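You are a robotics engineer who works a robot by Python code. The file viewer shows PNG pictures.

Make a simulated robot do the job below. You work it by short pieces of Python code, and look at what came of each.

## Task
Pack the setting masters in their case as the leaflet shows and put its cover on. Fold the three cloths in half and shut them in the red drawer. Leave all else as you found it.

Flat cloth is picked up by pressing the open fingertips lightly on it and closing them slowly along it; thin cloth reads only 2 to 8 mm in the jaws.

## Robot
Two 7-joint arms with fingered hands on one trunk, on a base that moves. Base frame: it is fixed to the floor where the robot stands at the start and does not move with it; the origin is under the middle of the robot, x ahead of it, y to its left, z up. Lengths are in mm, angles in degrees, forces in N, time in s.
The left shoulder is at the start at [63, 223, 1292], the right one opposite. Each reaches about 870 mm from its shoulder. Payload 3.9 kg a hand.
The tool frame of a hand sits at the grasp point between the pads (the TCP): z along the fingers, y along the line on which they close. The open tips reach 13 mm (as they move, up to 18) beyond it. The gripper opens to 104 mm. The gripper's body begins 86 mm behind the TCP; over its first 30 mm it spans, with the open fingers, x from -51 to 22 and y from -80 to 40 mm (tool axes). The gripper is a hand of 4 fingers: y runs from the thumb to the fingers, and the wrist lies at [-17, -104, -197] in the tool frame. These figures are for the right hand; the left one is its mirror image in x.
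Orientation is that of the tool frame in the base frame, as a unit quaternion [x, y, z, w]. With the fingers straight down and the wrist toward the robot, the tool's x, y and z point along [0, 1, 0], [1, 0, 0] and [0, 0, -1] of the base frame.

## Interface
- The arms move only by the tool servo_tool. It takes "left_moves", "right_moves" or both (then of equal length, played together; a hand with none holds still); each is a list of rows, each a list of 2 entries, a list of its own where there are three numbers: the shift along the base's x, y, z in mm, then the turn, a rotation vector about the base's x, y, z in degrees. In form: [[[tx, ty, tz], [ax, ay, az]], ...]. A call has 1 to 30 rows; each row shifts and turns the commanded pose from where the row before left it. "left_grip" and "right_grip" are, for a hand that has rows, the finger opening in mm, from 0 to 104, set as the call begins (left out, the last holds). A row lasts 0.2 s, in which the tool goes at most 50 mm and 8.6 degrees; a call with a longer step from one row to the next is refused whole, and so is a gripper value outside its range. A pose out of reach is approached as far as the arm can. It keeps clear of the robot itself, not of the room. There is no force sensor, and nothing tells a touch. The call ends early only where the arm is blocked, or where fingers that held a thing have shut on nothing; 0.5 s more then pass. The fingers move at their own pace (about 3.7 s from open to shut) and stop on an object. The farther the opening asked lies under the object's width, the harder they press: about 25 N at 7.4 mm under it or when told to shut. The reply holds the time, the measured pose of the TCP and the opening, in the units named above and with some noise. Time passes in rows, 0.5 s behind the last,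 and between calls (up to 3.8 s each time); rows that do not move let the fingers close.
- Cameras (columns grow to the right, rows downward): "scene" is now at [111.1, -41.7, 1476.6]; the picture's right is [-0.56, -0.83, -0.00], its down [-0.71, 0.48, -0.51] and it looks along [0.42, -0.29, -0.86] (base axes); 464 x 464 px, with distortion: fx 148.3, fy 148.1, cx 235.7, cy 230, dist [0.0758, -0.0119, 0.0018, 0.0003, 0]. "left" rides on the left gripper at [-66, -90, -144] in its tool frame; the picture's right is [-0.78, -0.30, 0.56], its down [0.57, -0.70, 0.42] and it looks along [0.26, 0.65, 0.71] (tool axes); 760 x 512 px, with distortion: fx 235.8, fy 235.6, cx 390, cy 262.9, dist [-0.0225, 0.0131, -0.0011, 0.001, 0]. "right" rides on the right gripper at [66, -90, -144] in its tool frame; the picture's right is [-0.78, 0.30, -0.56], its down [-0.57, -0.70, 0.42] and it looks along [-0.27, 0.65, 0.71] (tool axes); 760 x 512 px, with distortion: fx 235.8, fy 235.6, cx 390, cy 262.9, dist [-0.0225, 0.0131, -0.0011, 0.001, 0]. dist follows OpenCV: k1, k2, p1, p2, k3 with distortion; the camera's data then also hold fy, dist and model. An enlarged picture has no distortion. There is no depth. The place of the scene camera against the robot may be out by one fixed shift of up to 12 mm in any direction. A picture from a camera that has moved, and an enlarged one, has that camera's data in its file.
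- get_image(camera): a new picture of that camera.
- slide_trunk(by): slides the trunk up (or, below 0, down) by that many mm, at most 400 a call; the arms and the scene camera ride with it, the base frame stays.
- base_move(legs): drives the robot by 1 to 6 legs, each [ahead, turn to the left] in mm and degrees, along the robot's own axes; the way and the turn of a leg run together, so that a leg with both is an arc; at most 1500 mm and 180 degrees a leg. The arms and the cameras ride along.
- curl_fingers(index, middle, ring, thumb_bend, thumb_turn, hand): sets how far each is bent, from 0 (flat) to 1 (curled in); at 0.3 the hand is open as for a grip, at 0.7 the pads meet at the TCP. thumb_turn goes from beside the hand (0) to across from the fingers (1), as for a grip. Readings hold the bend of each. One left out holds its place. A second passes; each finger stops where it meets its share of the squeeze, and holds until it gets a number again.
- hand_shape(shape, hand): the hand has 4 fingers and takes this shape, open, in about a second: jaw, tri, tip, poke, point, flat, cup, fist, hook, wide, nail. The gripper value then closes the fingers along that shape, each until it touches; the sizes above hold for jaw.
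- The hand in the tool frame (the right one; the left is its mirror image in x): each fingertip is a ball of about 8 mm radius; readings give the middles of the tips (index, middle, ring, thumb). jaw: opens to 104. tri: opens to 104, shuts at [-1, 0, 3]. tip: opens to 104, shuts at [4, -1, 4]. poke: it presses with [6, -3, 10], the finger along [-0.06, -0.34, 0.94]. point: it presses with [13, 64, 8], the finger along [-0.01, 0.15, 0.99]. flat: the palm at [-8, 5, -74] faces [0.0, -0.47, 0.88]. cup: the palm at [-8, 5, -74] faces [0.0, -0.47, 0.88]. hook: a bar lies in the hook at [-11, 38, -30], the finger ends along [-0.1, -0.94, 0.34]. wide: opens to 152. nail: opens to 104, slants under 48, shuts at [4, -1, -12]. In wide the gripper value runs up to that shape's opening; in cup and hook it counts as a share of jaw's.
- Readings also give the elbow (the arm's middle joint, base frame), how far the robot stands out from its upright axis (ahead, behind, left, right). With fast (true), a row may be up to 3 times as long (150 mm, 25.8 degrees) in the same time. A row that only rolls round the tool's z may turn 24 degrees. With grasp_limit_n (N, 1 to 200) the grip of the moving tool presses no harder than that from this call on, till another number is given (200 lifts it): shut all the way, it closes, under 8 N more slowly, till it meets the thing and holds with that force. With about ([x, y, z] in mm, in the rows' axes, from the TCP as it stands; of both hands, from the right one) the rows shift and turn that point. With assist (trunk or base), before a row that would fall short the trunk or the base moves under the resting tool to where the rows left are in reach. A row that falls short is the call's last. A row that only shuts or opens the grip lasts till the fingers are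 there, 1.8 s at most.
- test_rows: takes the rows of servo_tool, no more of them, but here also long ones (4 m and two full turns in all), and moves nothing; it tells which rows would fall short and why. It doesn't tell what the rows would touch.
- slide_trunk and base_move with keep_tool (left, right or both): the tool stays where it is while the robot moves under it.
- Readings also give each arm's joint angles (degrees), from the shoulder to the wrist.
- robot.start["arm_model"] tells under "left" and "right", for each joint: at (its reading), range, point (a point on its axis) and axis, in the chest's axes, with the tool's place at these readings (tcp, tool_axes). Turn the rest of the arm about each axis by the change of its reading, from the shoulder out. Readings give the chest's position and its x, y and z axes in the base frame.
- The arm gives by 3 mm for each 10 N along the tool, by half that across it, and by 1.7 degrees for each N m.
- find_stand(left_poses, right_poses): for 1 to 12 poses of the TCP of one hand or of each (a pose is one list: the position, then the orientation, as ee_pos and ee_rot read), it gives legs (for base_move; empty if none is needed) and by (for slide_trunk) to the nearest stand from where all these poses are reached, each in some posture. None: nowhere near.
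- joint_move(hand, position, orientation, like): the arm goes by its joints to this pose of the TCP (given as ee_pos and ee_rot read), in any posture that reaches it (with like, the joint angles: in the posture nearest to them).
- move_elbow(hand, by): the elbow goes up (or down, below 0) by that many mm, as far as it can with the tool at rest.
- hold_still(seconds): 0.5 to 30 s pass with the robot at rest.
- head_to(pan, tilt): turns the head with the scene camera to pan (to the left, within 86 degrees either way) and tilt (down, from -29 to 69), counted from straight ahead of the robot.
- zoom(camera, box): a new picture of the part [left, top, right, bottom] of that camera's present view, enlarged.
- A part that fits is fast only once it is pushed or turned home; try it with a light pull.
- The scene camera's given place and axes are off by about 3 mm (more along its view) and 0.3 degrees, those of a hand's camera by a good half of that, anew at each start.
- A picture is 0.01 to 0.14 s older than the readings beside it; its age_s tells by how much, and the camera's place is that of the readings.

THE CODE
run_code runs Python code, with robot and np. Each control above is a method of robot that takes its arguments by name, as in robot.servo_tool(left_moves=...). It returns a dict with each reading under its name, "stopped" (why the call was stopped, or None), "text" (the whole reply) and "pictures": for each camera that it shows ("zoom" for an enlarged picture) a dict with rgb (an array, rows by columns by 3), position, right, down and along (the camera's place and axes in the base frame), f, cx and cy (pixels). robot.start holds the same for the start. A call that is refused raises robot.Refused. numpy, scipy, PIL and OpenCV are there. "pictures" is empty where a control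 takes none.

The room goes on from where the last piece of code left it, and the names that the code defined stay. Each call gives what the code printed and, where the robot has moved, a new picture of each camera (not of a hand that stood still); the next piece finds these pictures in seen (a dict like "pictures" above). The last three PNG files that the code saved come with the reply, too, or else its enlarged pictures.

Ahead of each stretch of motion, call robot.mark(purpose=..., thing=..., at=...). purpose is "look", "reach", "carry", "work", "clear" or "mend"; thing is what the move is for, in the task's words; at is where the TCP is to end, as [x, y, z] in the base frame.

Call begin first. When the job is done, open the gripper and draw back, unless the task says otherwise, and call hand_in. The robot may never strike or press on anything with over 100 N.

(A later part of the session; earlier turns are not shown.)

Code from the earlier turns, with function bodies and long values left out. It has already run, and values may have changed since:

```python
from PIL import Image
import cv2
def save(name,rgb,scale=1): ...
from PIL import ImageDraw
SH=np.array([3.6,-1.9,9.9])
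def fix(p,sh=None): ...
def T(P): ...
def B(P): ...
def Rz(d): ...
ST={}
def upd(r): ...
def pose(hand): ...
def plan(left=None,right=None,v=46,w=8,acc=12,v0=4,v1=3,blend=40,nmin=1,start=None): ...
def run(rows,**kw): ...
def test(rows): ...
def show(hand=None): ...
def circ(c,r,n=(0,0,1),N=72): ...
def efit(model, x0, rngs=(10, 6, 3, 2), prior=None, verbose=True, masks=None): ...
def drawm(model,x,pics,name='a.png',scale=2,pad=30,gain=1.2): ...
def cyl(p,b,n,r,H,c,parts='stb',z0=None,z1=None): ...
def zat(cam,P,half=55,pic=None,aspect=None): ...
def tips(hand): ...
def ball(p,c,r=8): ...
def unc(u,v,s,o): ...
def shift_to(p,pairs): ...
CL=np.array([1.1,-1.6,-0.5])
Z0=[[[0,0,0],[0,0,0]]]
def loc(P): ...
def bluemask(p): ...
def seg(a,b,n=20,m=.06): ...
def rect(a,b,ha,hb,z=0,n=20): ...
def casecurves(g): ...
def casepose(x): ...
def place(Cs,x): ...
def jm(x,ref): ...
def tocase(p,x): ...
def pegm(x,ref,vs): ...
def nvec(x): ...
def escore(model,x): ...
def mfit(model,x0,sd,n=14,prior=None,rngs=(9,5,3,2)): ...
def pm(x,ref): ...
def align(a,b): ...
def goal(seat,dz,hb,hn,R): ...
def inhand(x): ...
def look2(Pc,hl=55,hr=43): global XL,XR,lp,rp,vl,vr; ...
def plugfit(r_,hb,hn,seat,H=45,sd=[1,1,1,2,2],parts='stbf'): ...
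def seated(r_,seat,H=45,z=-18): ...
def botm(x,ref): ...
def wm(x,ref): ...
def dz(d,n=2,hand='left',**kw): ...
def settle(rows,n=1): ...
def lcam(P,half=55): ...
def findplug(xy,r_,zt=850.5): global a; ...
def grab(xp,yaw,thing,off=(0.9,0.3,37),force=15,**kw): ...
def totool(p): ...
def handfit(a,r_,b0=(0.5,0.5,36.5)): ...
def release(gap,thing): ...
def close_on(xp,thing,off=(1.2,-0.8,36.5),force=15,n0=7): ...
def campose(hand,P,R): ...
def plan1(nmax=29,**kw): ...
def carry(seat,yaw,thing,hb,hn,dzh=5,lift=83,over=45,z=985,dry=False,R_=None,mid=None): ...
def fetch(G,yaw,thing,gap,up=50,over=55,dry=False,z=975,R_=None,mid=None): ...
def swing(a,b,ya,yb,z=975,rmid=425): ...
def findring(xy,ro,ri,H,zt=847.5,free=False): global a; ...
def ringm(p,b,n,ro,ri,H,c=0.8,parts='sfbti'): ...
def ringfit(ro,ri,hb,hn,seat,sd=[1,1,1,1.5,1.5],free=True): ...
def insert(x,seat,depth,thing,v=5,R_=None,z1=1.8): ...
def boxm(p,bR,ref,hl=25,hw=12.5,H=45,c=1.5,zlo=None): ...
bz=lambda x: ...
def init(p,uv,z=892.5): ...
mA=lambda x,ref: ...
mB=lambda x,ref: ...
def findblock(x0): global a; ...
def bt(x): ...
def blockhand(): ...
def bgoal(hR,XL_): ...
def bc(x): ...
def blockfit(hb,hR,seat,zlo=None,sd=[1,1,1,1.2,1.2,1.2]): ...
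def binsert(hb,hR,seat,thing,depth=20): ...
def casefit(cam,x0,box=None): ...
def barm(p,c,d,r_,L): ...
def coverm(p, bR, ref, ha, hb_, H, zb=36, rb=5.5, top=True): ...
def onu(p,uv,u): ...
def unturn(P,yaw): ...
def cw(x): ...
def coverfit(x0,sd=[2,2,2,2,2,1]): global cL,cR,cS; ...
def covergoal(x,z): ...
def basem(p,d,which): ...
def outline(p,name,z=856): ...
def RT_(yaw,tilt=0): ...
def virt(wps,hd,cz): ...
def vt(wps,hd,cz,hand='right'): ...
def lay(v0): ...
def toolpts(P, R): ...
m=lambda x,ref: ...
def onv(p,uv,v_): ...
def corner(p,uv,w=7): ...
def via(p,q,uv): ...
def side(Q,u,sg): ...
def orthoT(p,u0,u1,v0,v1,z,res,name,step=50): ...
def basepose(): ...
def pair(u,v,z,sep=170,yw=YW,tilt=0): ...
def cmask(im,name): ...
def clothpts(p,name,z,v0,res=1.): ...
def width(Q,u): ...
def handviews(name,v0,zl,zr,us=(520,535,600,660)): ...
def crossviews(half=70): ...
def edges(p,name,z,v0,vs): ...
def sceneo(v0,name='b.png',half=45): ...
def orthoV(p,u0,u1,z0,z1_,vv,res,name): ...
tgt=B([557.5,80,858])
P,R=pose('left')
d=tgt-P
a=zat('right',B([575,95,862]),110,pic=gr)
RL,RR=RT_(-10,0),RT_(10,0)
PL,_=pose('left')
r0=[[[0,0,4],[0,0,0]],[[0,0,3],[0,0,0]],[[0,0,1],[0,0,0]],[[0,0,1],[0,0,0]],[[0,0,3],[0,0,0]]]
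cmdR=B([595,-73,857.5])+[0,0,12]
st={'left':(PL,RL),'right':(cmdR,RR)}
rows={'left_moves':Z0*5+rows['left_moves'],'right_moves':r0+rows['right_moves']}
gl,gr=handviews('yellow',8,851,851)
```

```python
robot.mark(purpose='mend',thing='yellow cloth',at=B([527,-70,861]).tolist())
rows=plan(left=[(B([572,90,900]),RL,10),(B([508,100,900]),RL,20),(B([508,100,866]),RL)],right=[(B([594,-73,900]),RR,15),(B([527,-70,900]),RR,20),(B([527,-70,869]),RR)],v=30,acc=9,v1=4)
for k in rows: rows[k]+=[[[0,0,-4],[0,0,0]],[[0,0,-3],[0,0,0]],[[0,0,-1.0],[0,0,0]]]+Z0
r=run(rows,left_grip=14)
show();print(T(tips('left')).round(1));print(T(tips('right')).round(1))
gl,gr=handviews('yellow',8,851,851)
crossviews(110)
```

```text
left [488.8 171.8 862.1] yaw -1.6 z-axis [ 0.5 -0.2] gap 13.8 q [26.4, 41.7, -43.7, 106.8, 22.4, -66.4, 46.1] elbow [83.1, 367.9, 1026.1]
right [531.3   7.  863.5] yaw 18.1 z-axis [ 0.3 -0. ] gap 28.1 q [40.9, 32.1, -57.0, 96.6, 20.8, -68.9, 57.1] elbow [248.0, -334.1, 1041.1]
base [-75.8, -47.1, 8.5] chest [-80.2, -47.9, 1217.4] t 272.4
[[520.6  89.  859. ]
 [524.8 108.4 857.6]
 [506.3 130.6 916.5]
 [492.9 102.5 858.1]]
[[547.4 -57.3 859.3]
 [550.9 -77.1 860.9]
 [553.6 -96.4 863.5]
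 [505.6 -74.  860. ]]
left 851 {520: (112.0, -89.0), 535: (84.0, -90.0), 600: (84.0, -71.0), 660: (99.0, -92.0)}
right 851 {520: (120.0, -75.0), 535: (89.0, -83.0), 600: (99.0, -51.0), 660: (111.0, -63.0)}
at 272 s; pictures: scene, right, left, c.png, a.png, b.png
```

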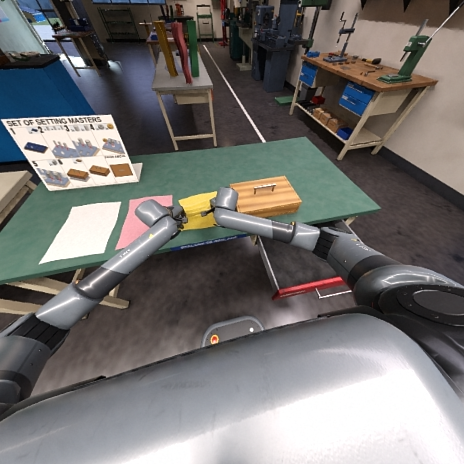

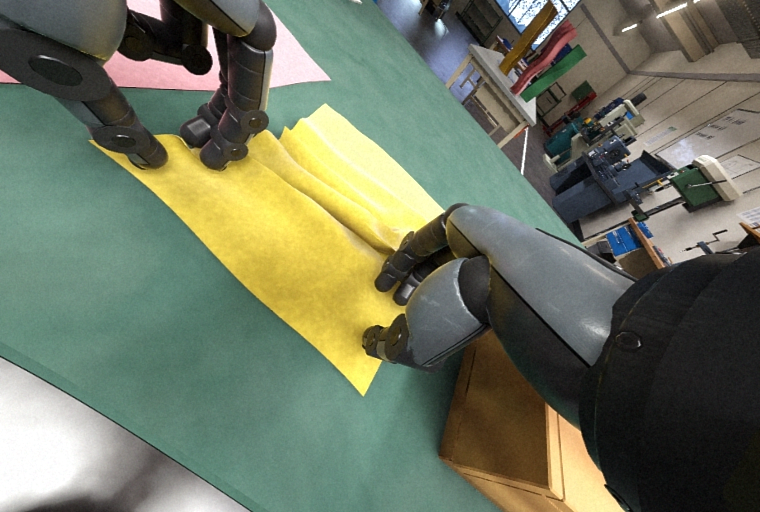

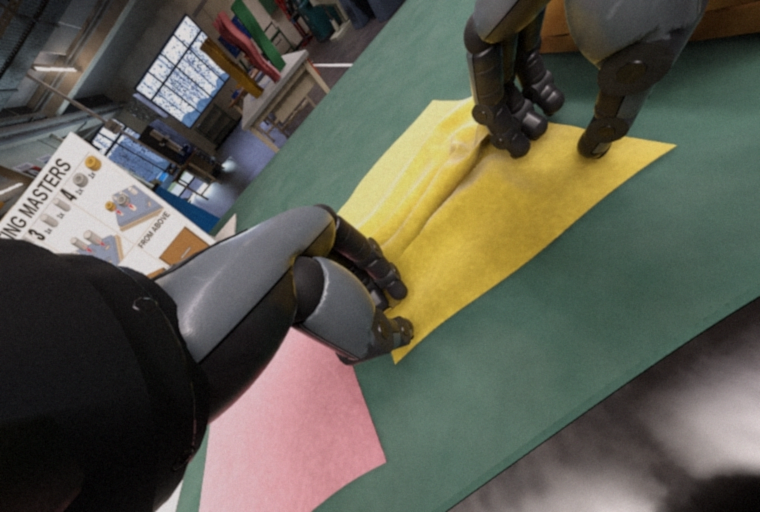

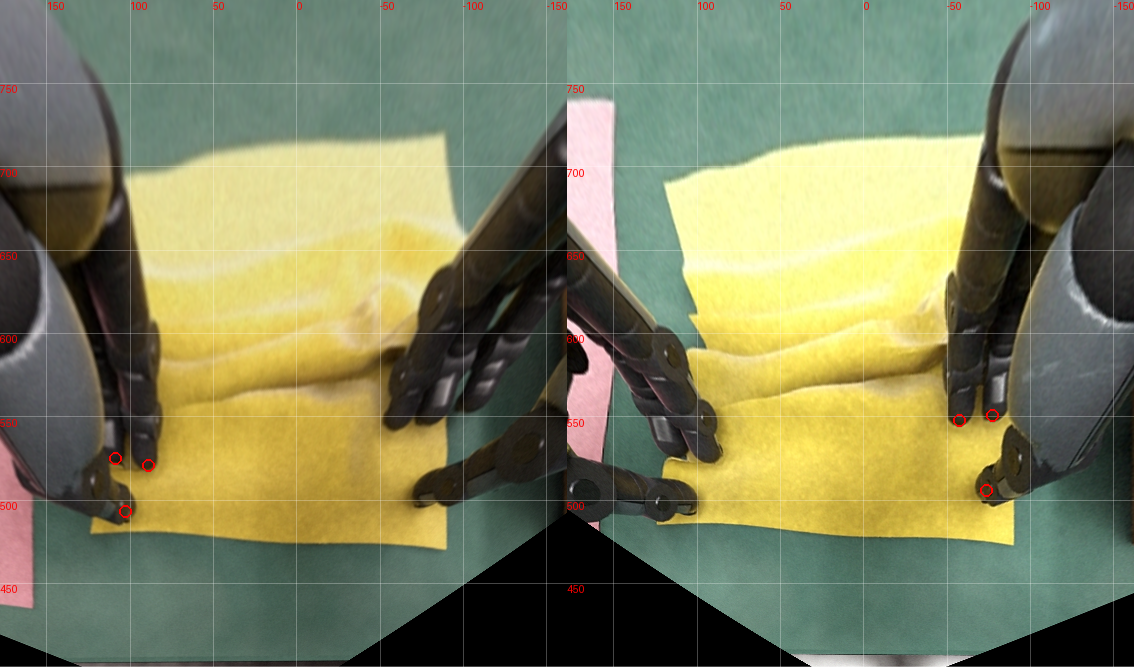

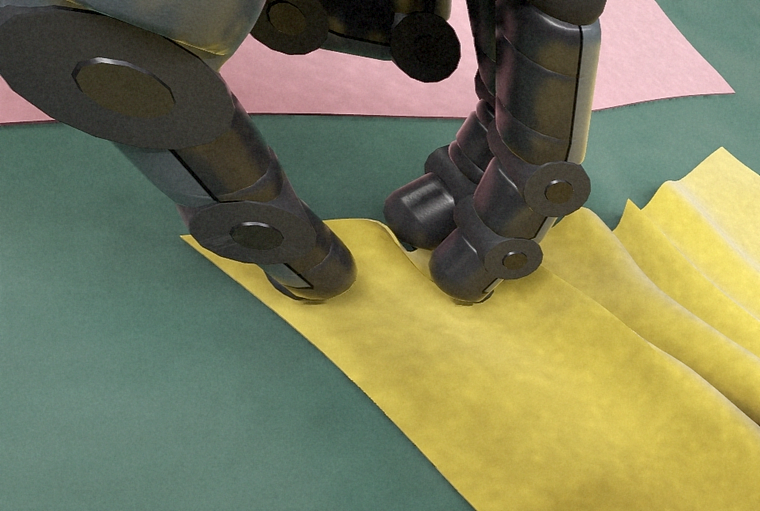

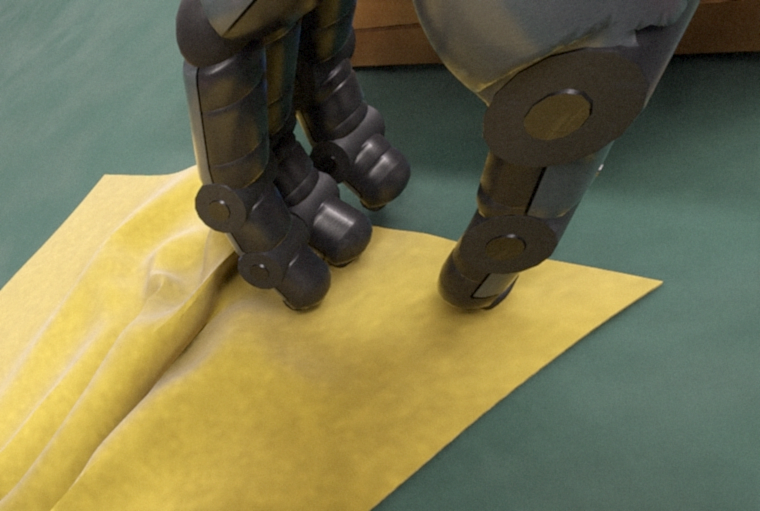

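```python
robot.mark(purpose='mend',thing='yellow cloth',at=B([443,-70,861]).tolist())
w=np.array([.4,.9,1.3,1.5,1.5,1.5,1.5,1.3,.9,.4]);w/=w.sum()
rows={'left_moves':[[(B([-92,0,0])*k).tolist(),[0,0,0]] for k in w]+[[[0,0,3],[0,0,0]],[[0,0,9],[0,0,0]]],'right_moves':[[(B([-84,0,0])*k).tolist(),[0,0,0]] for k in w]+[[[0,0,3],[0,0,0]],[[0,0,9],[0,0,0]]]}
test(rows)
r=run(rows)
show()
(pl,_),(pr,_)=pair(541,15,890)
rows=plan(left=[(pose('left')[0]+[0,0,22],RL,15),(pl,RL)],right=[(pose('right')[0]+[0,0,20],RR,15),(pr,RR)],v=30,acc=9,v0=8,nmin=9)
r=run(settle(rows,2),left_grip=80,right_grip=80)
show();print(T(tips('left')).round(1));print(T(tips('right')).round(1))
def handviews(name,v0,zl,zr,us=(520,535,600,660),u0=360,u1=780):
    gl=fix(robot.get_image(camera='left')['pictures']['left'],pose('left')[1]@CL);gr=robot.get_image(camera='right')['pictures']['right'];I=[]
    for hand,p,z in(('left',gl,zl),('right',gr,zr)):
        orthoT(p,u0,u1,v0-170,v0+170,z,0.6,'c.png');im=Image.open('c.png').copy();D=ImageDraw.Draw(im)
        for t in T(tips(hand))[[0,1,3]]: x,y=(v0+170-t[1])/.6,(u1-t[0])/.6;D.ellipse([x-6,y-6,x+6,y+6],outline=(255,0,0),width=2)
        I.append(im)
    W=Image.new('RGB',(2*I[0].width,I[0].height));[W.paste(i,(k*I[0].width,0)) for k,i in enumerate(I)];W.save('c.png');return gl,gr
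def clothpts(p,name,z,v0,res=1.):
    im=orthoT(p,360,800,v0-170,v0+170,z,res,None);mk=cv2.morphologyEx(cmask(im,name).astype('uint8'),cv2.MORPH_OPEN,np.ones((5,5)))
    n,l,s,c=cv2.connectedComponentsWithStats(mk);k=1+s[1:,4].argmax();i,j=np.nonzero(l==k);return np.stack([800-i*res,v0+170-j*res],1)
def sceneo(v0,name='b.png',half=50,u=560):
    zs=zat('scene',B([u,v0,855]),half);zs=fix(zs,Rz(ST['robot x, y, heading'][2])@SH);orthoT(zs,360,780,v0-170,v0+170,856,0.6,name);return zs
gl,gr=handviews('yellow',8,851,851);zs=sceneo(8)
for nm,p,z in (('L',gl,851),('R',gr,851),('S',zs,856)): print(nm,edges(p,'yellow',z,8,(-80,-60,-30,0,30,60,85,100)))
```

```text
12 rows: every row is in reach
left fingertips at the last pose, as now bent (base frame): [[410.0, 150.0, 867.0], [411.0, 169.0, 867.0], [390.0, 189.0, 925.0], [380.0, 159.0, 868.0]]
right fingertips at the last pose, as now bent (base frame): [[467.0, 10.0, 869.0], [473.0, -9.0, 870.0], [479.0, -28.0, 873.0], [428.0, -13.0, 870.0]]
left [396.5 159.2 870.5] yaw -1.6 z-axis [0.1 0.2] gap 14.0 q [14.4, 48.2, -43.6, 125.9, 15.4, -72.2, 52.0] elbow [19.9, 391.9, 1023.1]
right [448.8  -5.1 872.9] yaw 18.1 z-axis [-0.1 -0.1] gap 26.2 q [32.7, 37.3, -58.2, 114.7, 14.8, -77.2, 62.7] elbow [215.9, -369.9, 1024.9]
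base [-75.8, -47.1, 8.5] chest [-78.9, -47.5, 1216.9] t 275.8
left [520.6 176.  889.9] yaw -1.7 z-axis [-0.1 -0.1] gap 80.5 q [32.6, 40.6, -42.7, 102.5, 27.4, -68.4, 43.6] elbow [111.9, 361.9, 1040.0]
right [545.3   8.7 889.7] yaw 18.6 z-axis [-0.2  0.1] gap 82.4 q [43.1, 31.6, -54.1, 96.2, 24.1, -71.0, 54.1] elbow [257.0, -329.1, 1049.0]
base [-75.8, -47.1, 8.5] chest [-78.5, -47.5, 1217.5] t 278.5
[[584.5  80.8 885.8]
 [587.7 102.2 885.8]
 [538.9 130.  944.4]
 [492.  108.  886.8]]
[[586.9 -50.5 884.9]
 [589.7 -71.6 885.4]
 [593.  -94.6 888.7]
 [493.2 -79.  886.7]]
L {-80: (457, 700), -60: (444, 699), -30: (425, 700), 0: (429, 702), 30: (440, 700), 60: (454, 696), 85: (448, 704), 100: (444, 634)}
R {-80: (419, 613), -60: (413, 720), -30: (422, 702), 0: (432, 704), 30: (444, 702), 60: (458, 698), 85: (454, 694), 100: (449, 693)}
S {-80: (406, 505), -60: (411, 524), -30: (420, 701), 0: (430, 702), 30: (442, 701), 60: (456, 696), 85: (450, 691), 100: (446, 610)}
at 278 s; pictures: scene, right, left, c.png, b.png
```

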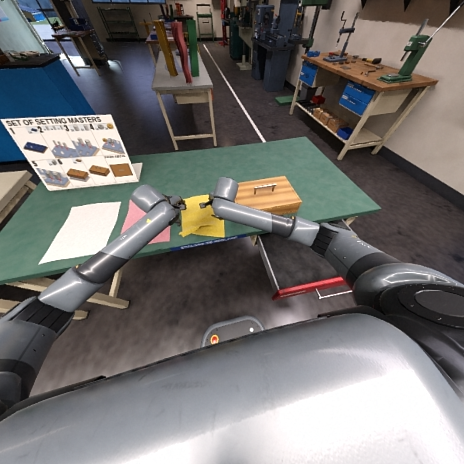

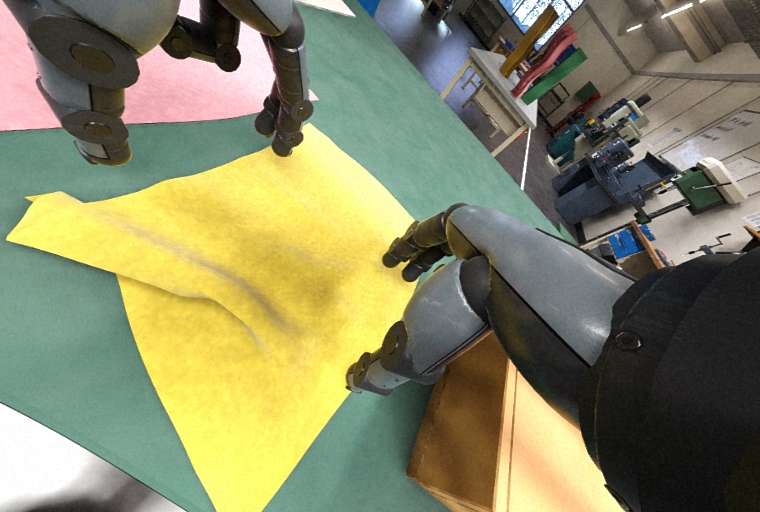

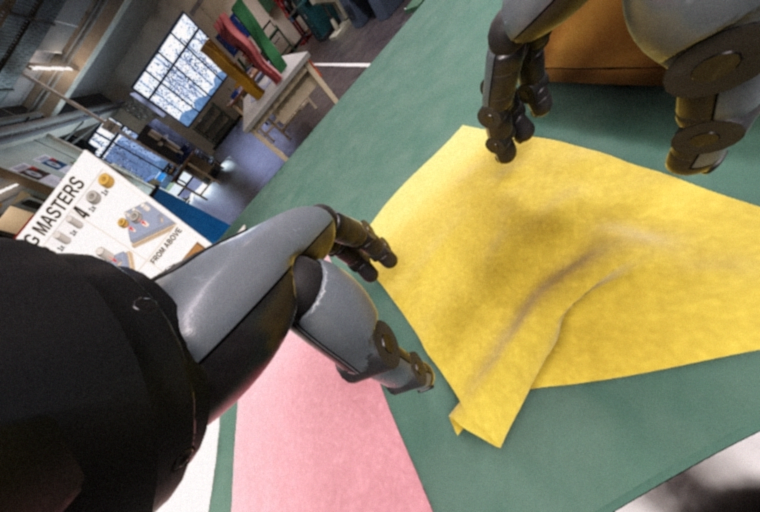

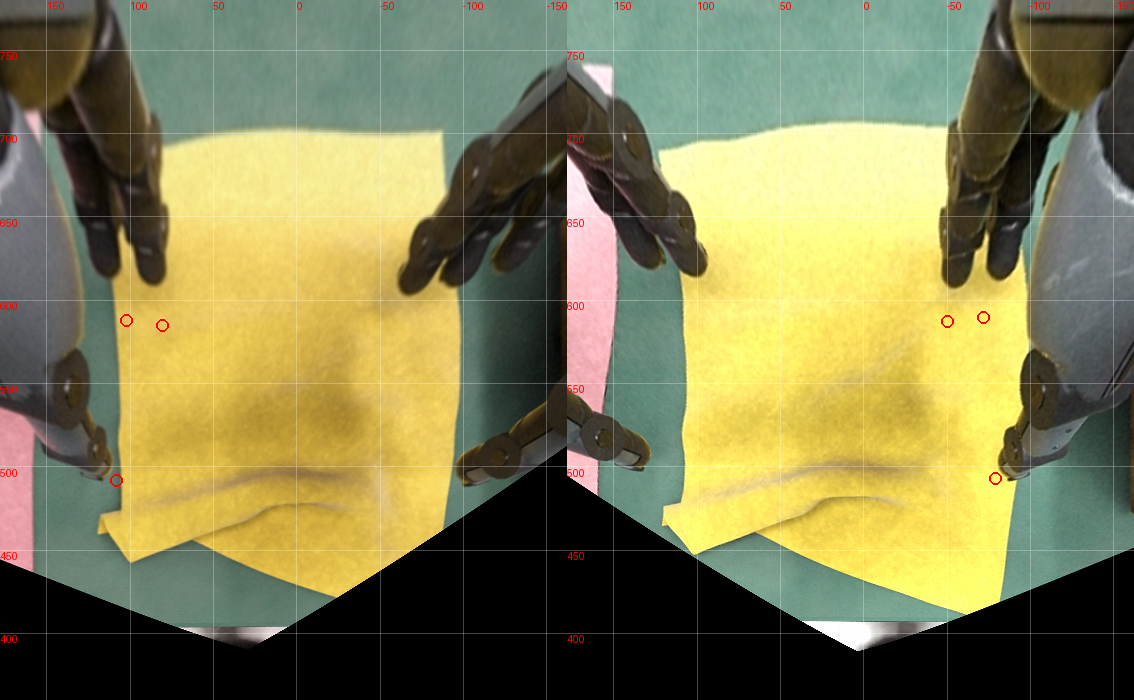

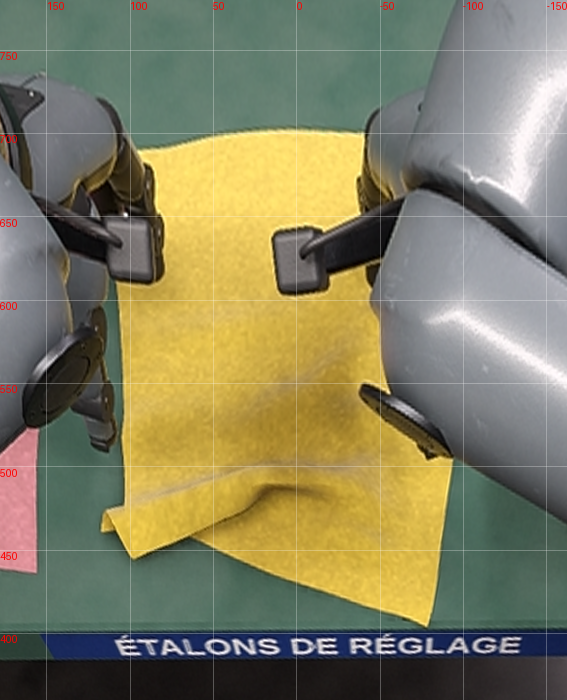

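```python
RL,RR=RT_(-10,-1),RT_(10,-1)
robot.mark(purpose='reach',thing='yellow cloth',at=B([557,-72,863]).tolist())
rows=plan(left=[(B([543,83,875]),RL,10),(B([543,83,866]),RL)],right=[(B([557,-72,877]),RR,10),(B([557,-72,867.5]),RR)],v=20,acc=7,v1=4)
for k in rows: rows[k]+=[[[0,0,-4],[0,0,0]],[[0,0,-3],[0,0,0]],[[0,0,-1.5],[0,0,0]]]+Z0
r=run(rows)
def state(name,v0,vl,vr):
    for h in('left','right'):
        P,R=pose(h);print(h,T(P).round(1),'tilt %.2f'%np.degrees(np.arcsin(T(R[:,1])[2])),'gap',ST[h+'_finger_gap'],'tips',T(tips(h))[[0,1,3]].round(1).tolist())
    gl,gr=handviews(name,v0,851,851);zs=sceneo(v0)
    for nm,p,z in (('L',gl,851),('R',gr,851),('S',zs,856)): print(nm,edges(p,name,z,v0,(vr,vr+25,v0,vl-25,vl)))
    return gl,gr,zs
g0=state('yellow',8,83,-72)
r=upd(robot.servo_tool(left_moves=Z0*6,right_moves=Z0*6,left_grip=54,right_grip=54,grasp_limit_n=25))
g1=state('yellow',8,83,-72)
a=zat('right',pose('left')[0],110);b=zat('left',pose('right')[0],110);save('a.png',np.concatenate([a['rgb'],b['rgb']],1))
```

```text
left [543.6  83.4 862.1] tilt -0.24 gap 80.5 tips [[587.5, 65.3, 857.8], [590.8, 86.6, 857.9], [495.0, 92.3, 859.1]]
right [557.8 -71.6 863.4] tilt -0.19 gap 75.3 tips [[598.9, -53.1, 859.3], [606.4, -74.5, 860.5], [514.6, -78.6, 860.7]]
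L {-72: (455, 700), -47: (439, 700), 8: (432, 702), 58: (453, 697), 83: (449, 593)}
R {-72: (439, 606), -47: (430, 702), 8: (436, 705), 58: (458, 699), 83: (464, 694)}
S {-72: (409, 507), -47: (416, 700), 8: (433, 702), 58: (455, 696), 83: (451, 691)}
STOPPED: stopped in row 3 (right hand): the held thing left the tool; the commanded pose is now the measured one
left [544.8  81.8 861.7] tilt -0.24 gap 22.4 tips [[561.4, 70.5, 858.6], [564.1, 89.1, 859.1], [529.6, 83.4, 860.3]]
right [559.1 -70.5 864. ] tilt -0.16 gap 59.1 tips [[595.7, -54.2, 859.8], [594.2, -75.2, 860.0], [520.5, -77.7, 861.2]]
L {-72: (454, 682), -47: (439, 684), 8: (441, 687), 58: (454, 690), 83: (462, 566)}
R {-72: (440, 596), -47: (436, 687), 8: (445, 691), 58: (459, 692), 83: (467, 685)}
S {-72: (431, 509), -47: (434, 584), 8: (442, 688), 58: (456, 688), 83: (464, 567)}
at 282 s; pictures: scene, right, left, c.png, b.png, a.png
```

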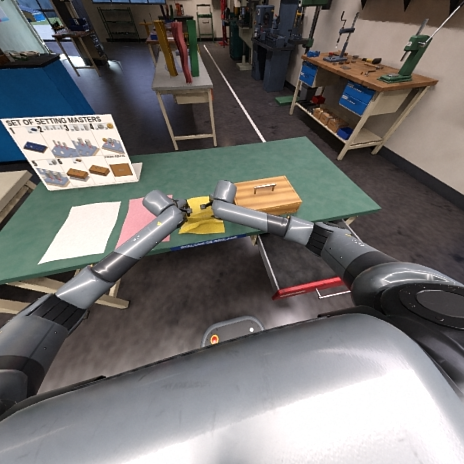

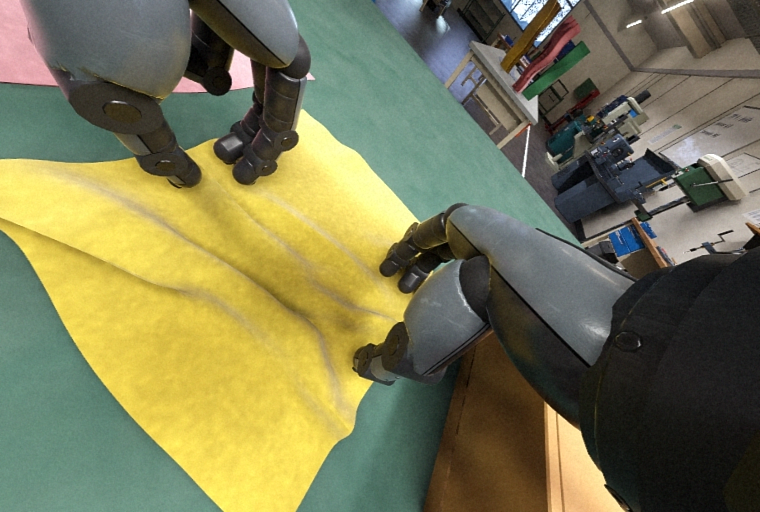

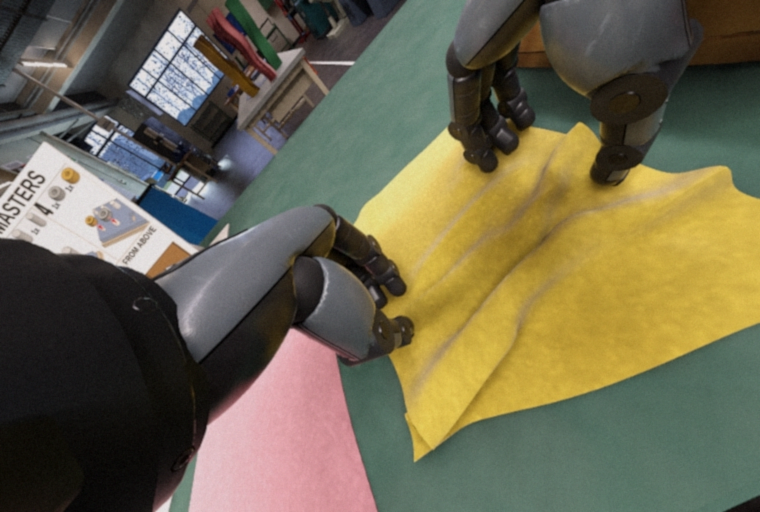

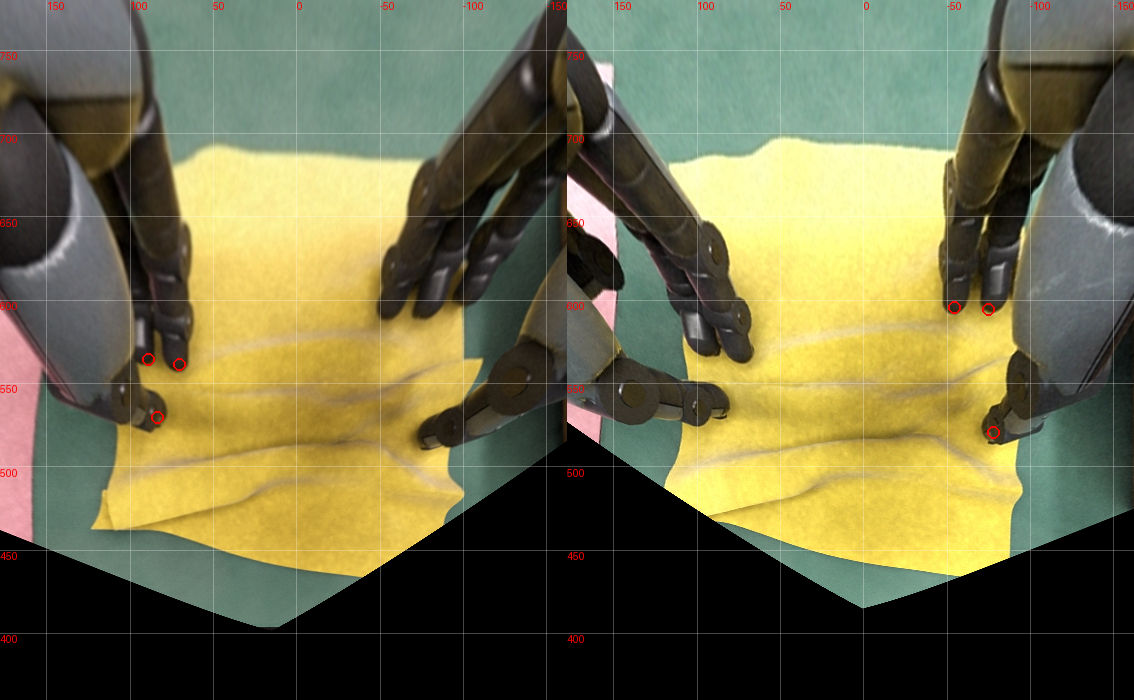

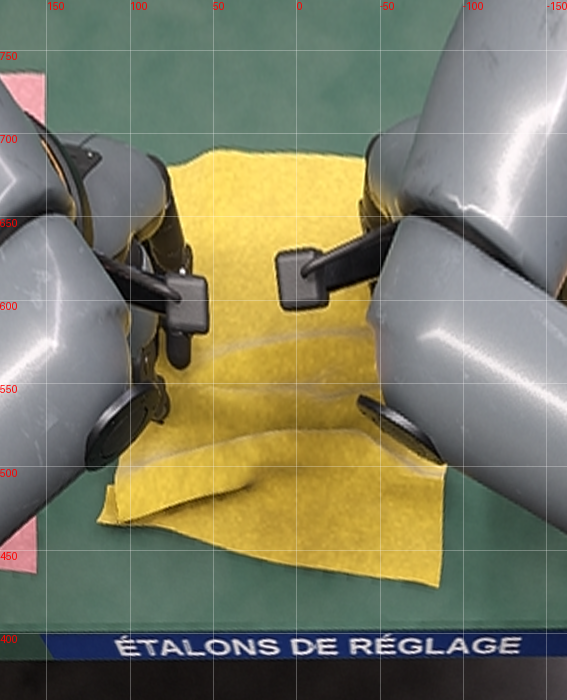

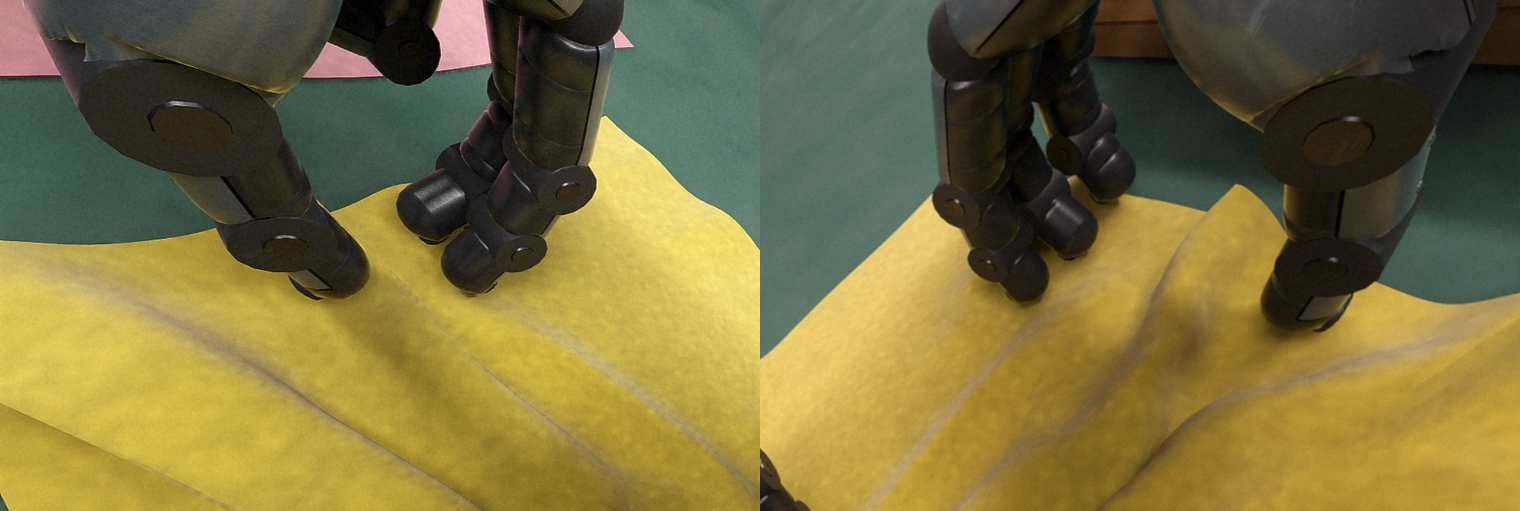

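```python
RL,RR=RT_(-10,-0.5),RT_(10,-0.5)
robot.mark(purpose='mend',thing='yellow cloth',at=B([556,-72,863]).tolist())
rows=plan(left=[(pose('left')[0]+[0,0,12],RL,4),(B([535.5,82,876]),RL,4),(B([535.5,82,872]),RL)],right=[(pose('right')[0]+[0,0,8],RR,4),(B([556,-72,874]),RR)],v=8,acc=5,v0=4,v1=2,nmin=6)
r=run(settle(rows),left_grip=47,right_grip=45,grasp_limit_n=6)
g0=state('yellow',8,83,-72)
a=zat('right',pose('left')[0],110);b=zat('left',pose('right')[0],110);save('a.png',np.concatenate([a['rgb'],b['rgb']],1))
```

```text
left [535.6  82.5 870.5] tilt -0.89 gap 46.7 tips [[564.3, 67.5, 865.9], [567.5, 88.0, 866.7], [504.0, 87.7, 867.3]]
right [556.3 -71.7 872.8] tilt -0.51 gap 55.4 tips [[588.9, -55.5, 868.8], [591.7, -76.6, 868.7], [520.0, -77.5, 870.5]]
L {-72: (442, 683), -47: (433, 684), 8: (441, 687), 58: (454, 688), 83: (462, 591)}
R {-72: (434, 606), -47: (436, 687), 8: (445, 682), 58: (459, 689), 83: (467, 684)}
S {-72: (431, 520), -47: (434, 600), 8: (442, 688), 58: (456, 687), 83: (464, 583)}
at 293 s; pictures: scene, right, left, c.png, b.png, a.png
```

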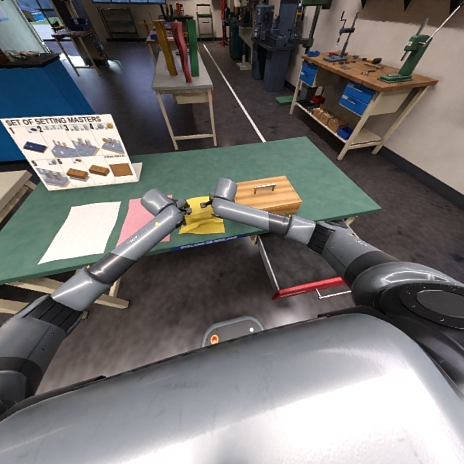

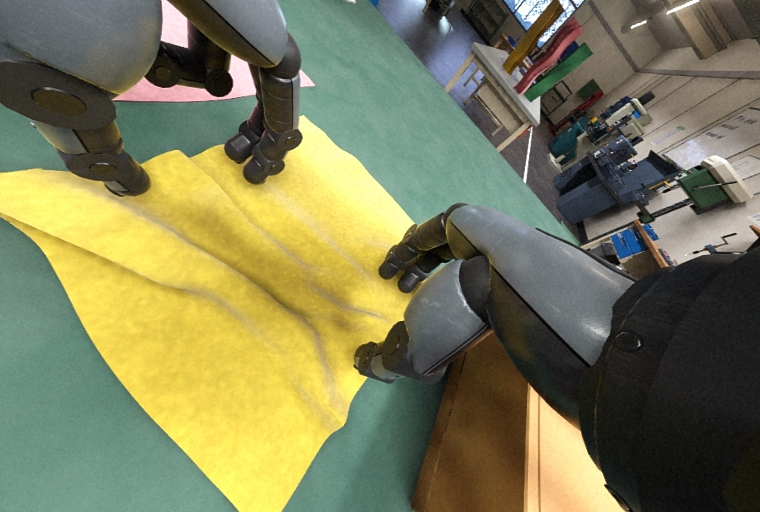

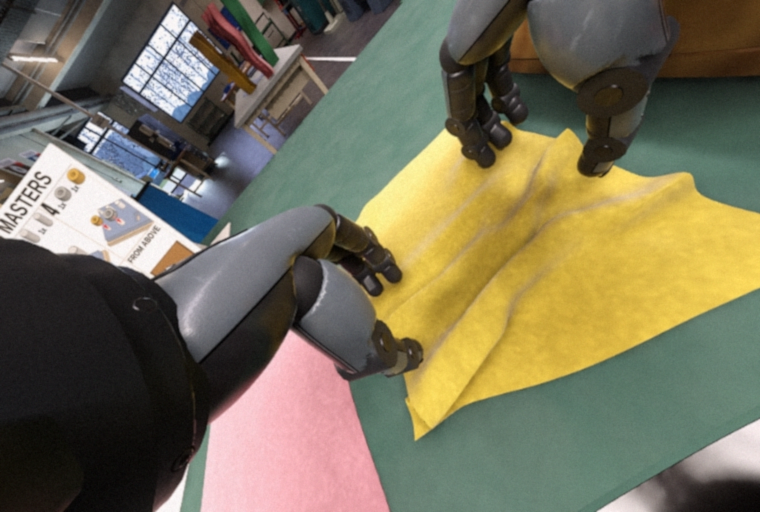

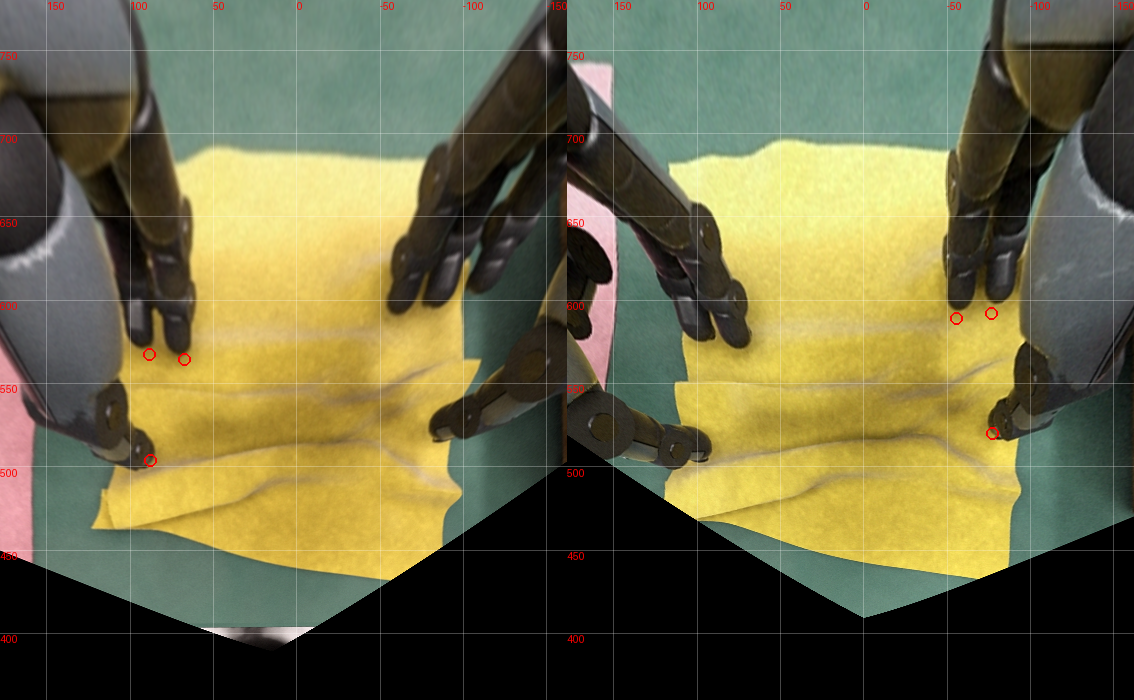

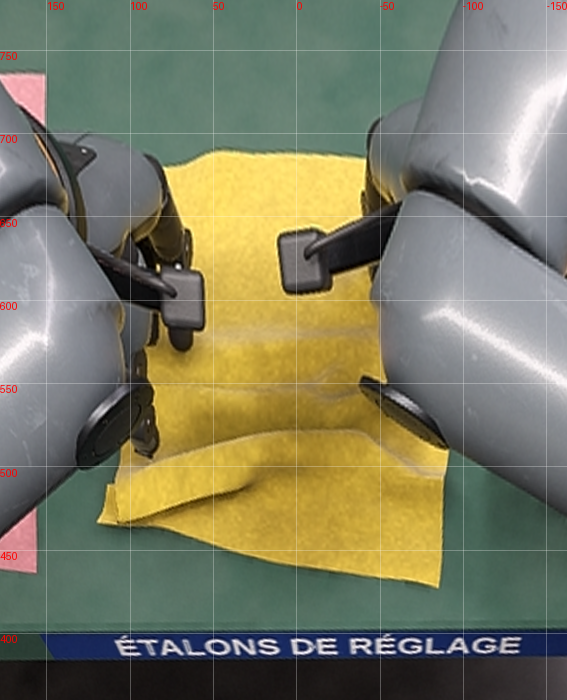

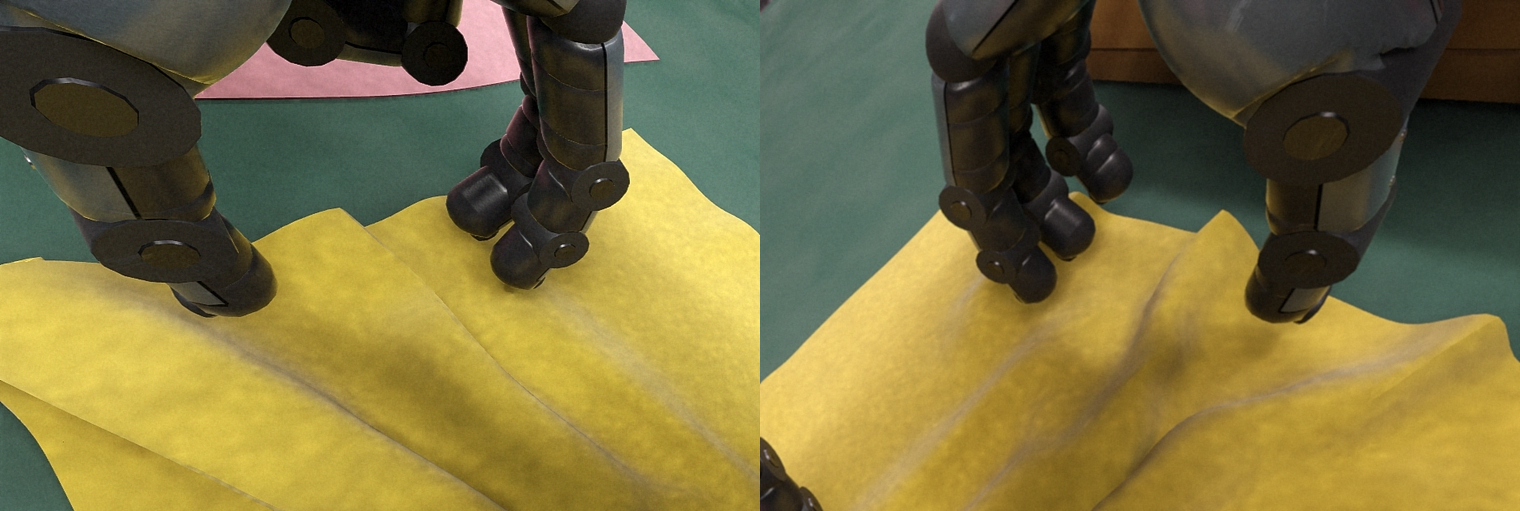

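```python
robot.mark(purpose='reach',thing='yellow cloth',at=B([556,-72,863]).tolist())
ax=(B([0,-1,0])*0.2).tolist()
rows={'left_moves':[[[0,0,-4],ax],[[0,0,-3.5],ax],[[0,0,-1.8],[0,0,0]],[[0,0,-0.9],[0,0,0]]],'right_moves':[[[0,0,-4],[0,0,0]],[[0,0,-3.7],[0,0,0]],[[0,0,-2],[0,0,0]],[[0,0,-0.9],[0,0,0]]]}
r=run(rows)
def brief():
    for h in('left','right'):
        P,R=pose(h);print('t',ST['time'],h,T(P).round(1),'tilt %.2f'%np.degrees(np.arcsin(T(R[:,1])[2])),'gap',ST[h+'_finger_gap'],'tips',T(tips(h))[[0,1,3]].round(1).tolist())
brief()
for i in range(6):
    r=upd(robot.servo_tool(left_moves=Z0*4,right_moves=Z0*4,left_grip=0,right_grip=0,grasp_limit_n=6));brief()
    if r['stopped'] or max(ST['left_finger_gap'],ST['right_finger_gap'])<8: break
g1=state('yellow',8,83,-72)
a=zat('right',pose('left')[0],110);b=zat('left',pose('right')[0],110);save('a.png',np.concatenate([a['rgb'],b['rgb']],1))
```

```text
t 295.0 left [535.3  82.4 862. ] tilt -0.08 gap 47.0 tips [[564.0, 67.3, 857.7], [567.2, 87.8, 858.7], [503.7, 87.6, 858.3]]
t 295.0 right [556.3 -71.7 863.8] tilt -0.16 gap 55.9 tips [[588.9, -55.4, 860.0], [592.2, -76.8, 860.6], [520.0, -77.6, 861.3]]
t 300.7 left [535.4  82.3 861.2] tilt -0.17 gap 4.6 tips [[551.9, 71.4, 858.5], [542.4, 91.5, 857.9], [536.7, 79.5, 861.1]]
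t 300.7 right [556.1 -71.6 864. ] tilt -0.35 gap 54.3 tips [[588.7, -55.4, 860.1], [592.5, -76.1, 859.1], [519.8, -77.5, 861.6]]
t 301.6 left [535.4  82.3 861.2] tilt -0.17 gap 4.6 tips [[551.9, 71.4, 858.5], [542.4, 91.5, 857.9], [536.7, 79.5, 861.1]]
t 301.6 right [556.1 -71.6 864. ] tilt -0.35 gap 54.3 tips [[588.7, -55.4, 860.1], [592.5, -76.1, 859.1], [519.8, -77.5, 861.6]]
t 302.5 left [535.4  82.3 861.2] tilt -0.17 gap 4.6 tips [[551.9, 71.4, 858.5], [542.4, 91.5, 857.9], [536.7, 79.5, 861.1]]
t 302.5 right [556.1 -71.6 864. ] tilt -0.35 gap 54.3 tips [[588.7, -55.4, 860.1], [592.5, -76.1, 859.1], [519.8, -77.5, 861.6]]
t 303.5 left [535.3  82.3 861.2] tilt -0.17 gap 4.6 tips [[551.8, 71.4, 858.5], [542.3, 91.5, 857.9], [536.6, 79.5, 861.1]]
t 303.5 right [556.1 -71.6 864. ] tilt -0.35 gap 54.3 tips [[588.7, -55.4, 860.1], [592.5, -76.1, 859.1], [519.8, -77.5, 861.6]]
t 304.4 left [535.3  82.3 861.2] tilt -0.17 gap 4.6 tips [[551.8, 71.4, 858.5], [542.3, 91.5, 857.9], [536.6, 79.5, 861.1]]
t 304.4 right [556.  -71.7 863.9] tilt -0.35 gap 54.3 tips [[588.6, -55.5, 860.0], [592.4, -76.1, 859.0], [519.7, -77.6, 861.5]]
t 305.3 left [535.3  82.3 861.2] tilt -0.17 gap 4.6 tips [[551.8, 71.4, 858.5], [542.3, 91.5, 857.9], [536.6, 79.5, 861.1]]
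t 305.3 right [556.  -71.6 863.9] tilt -0.35 gap 54.3 tips [[588.6, -55.4, 860.0], [592.4, -76.0, 859.0], [519.7, -77.5, 861.5]]
left [535.3  82.3 861.2] tilt -0.17 gap 4.6 tips [[551.8, 71.4, 858.5], [542.3, 91.5, 857.9], [536.6, 79.5, 861.1]]
right [556.  -71.6 863.9] tilt -0.35 gap 54.3 tips [[588.6, -55.4, 860.0], [592.4, -76.0, 859.0], [519.7, -77.5, 861.5]]
L {-72: (447, 684), -47: (434, 684), 8: (441, 688), 58: (454, 683), 83: (462, 531)}
R {-72: (436, 594), -47: (437, 688), 8: (445, 691), 58: (459, 685), 83: (467, 681)}
S {-72: (431, 507), -47: (434, 597), 8: (442, 688), 58: (456, 682), 83: (464, 678)}
at 305 s; pictures: scene, right, left, c.png, b.png, a.png
```

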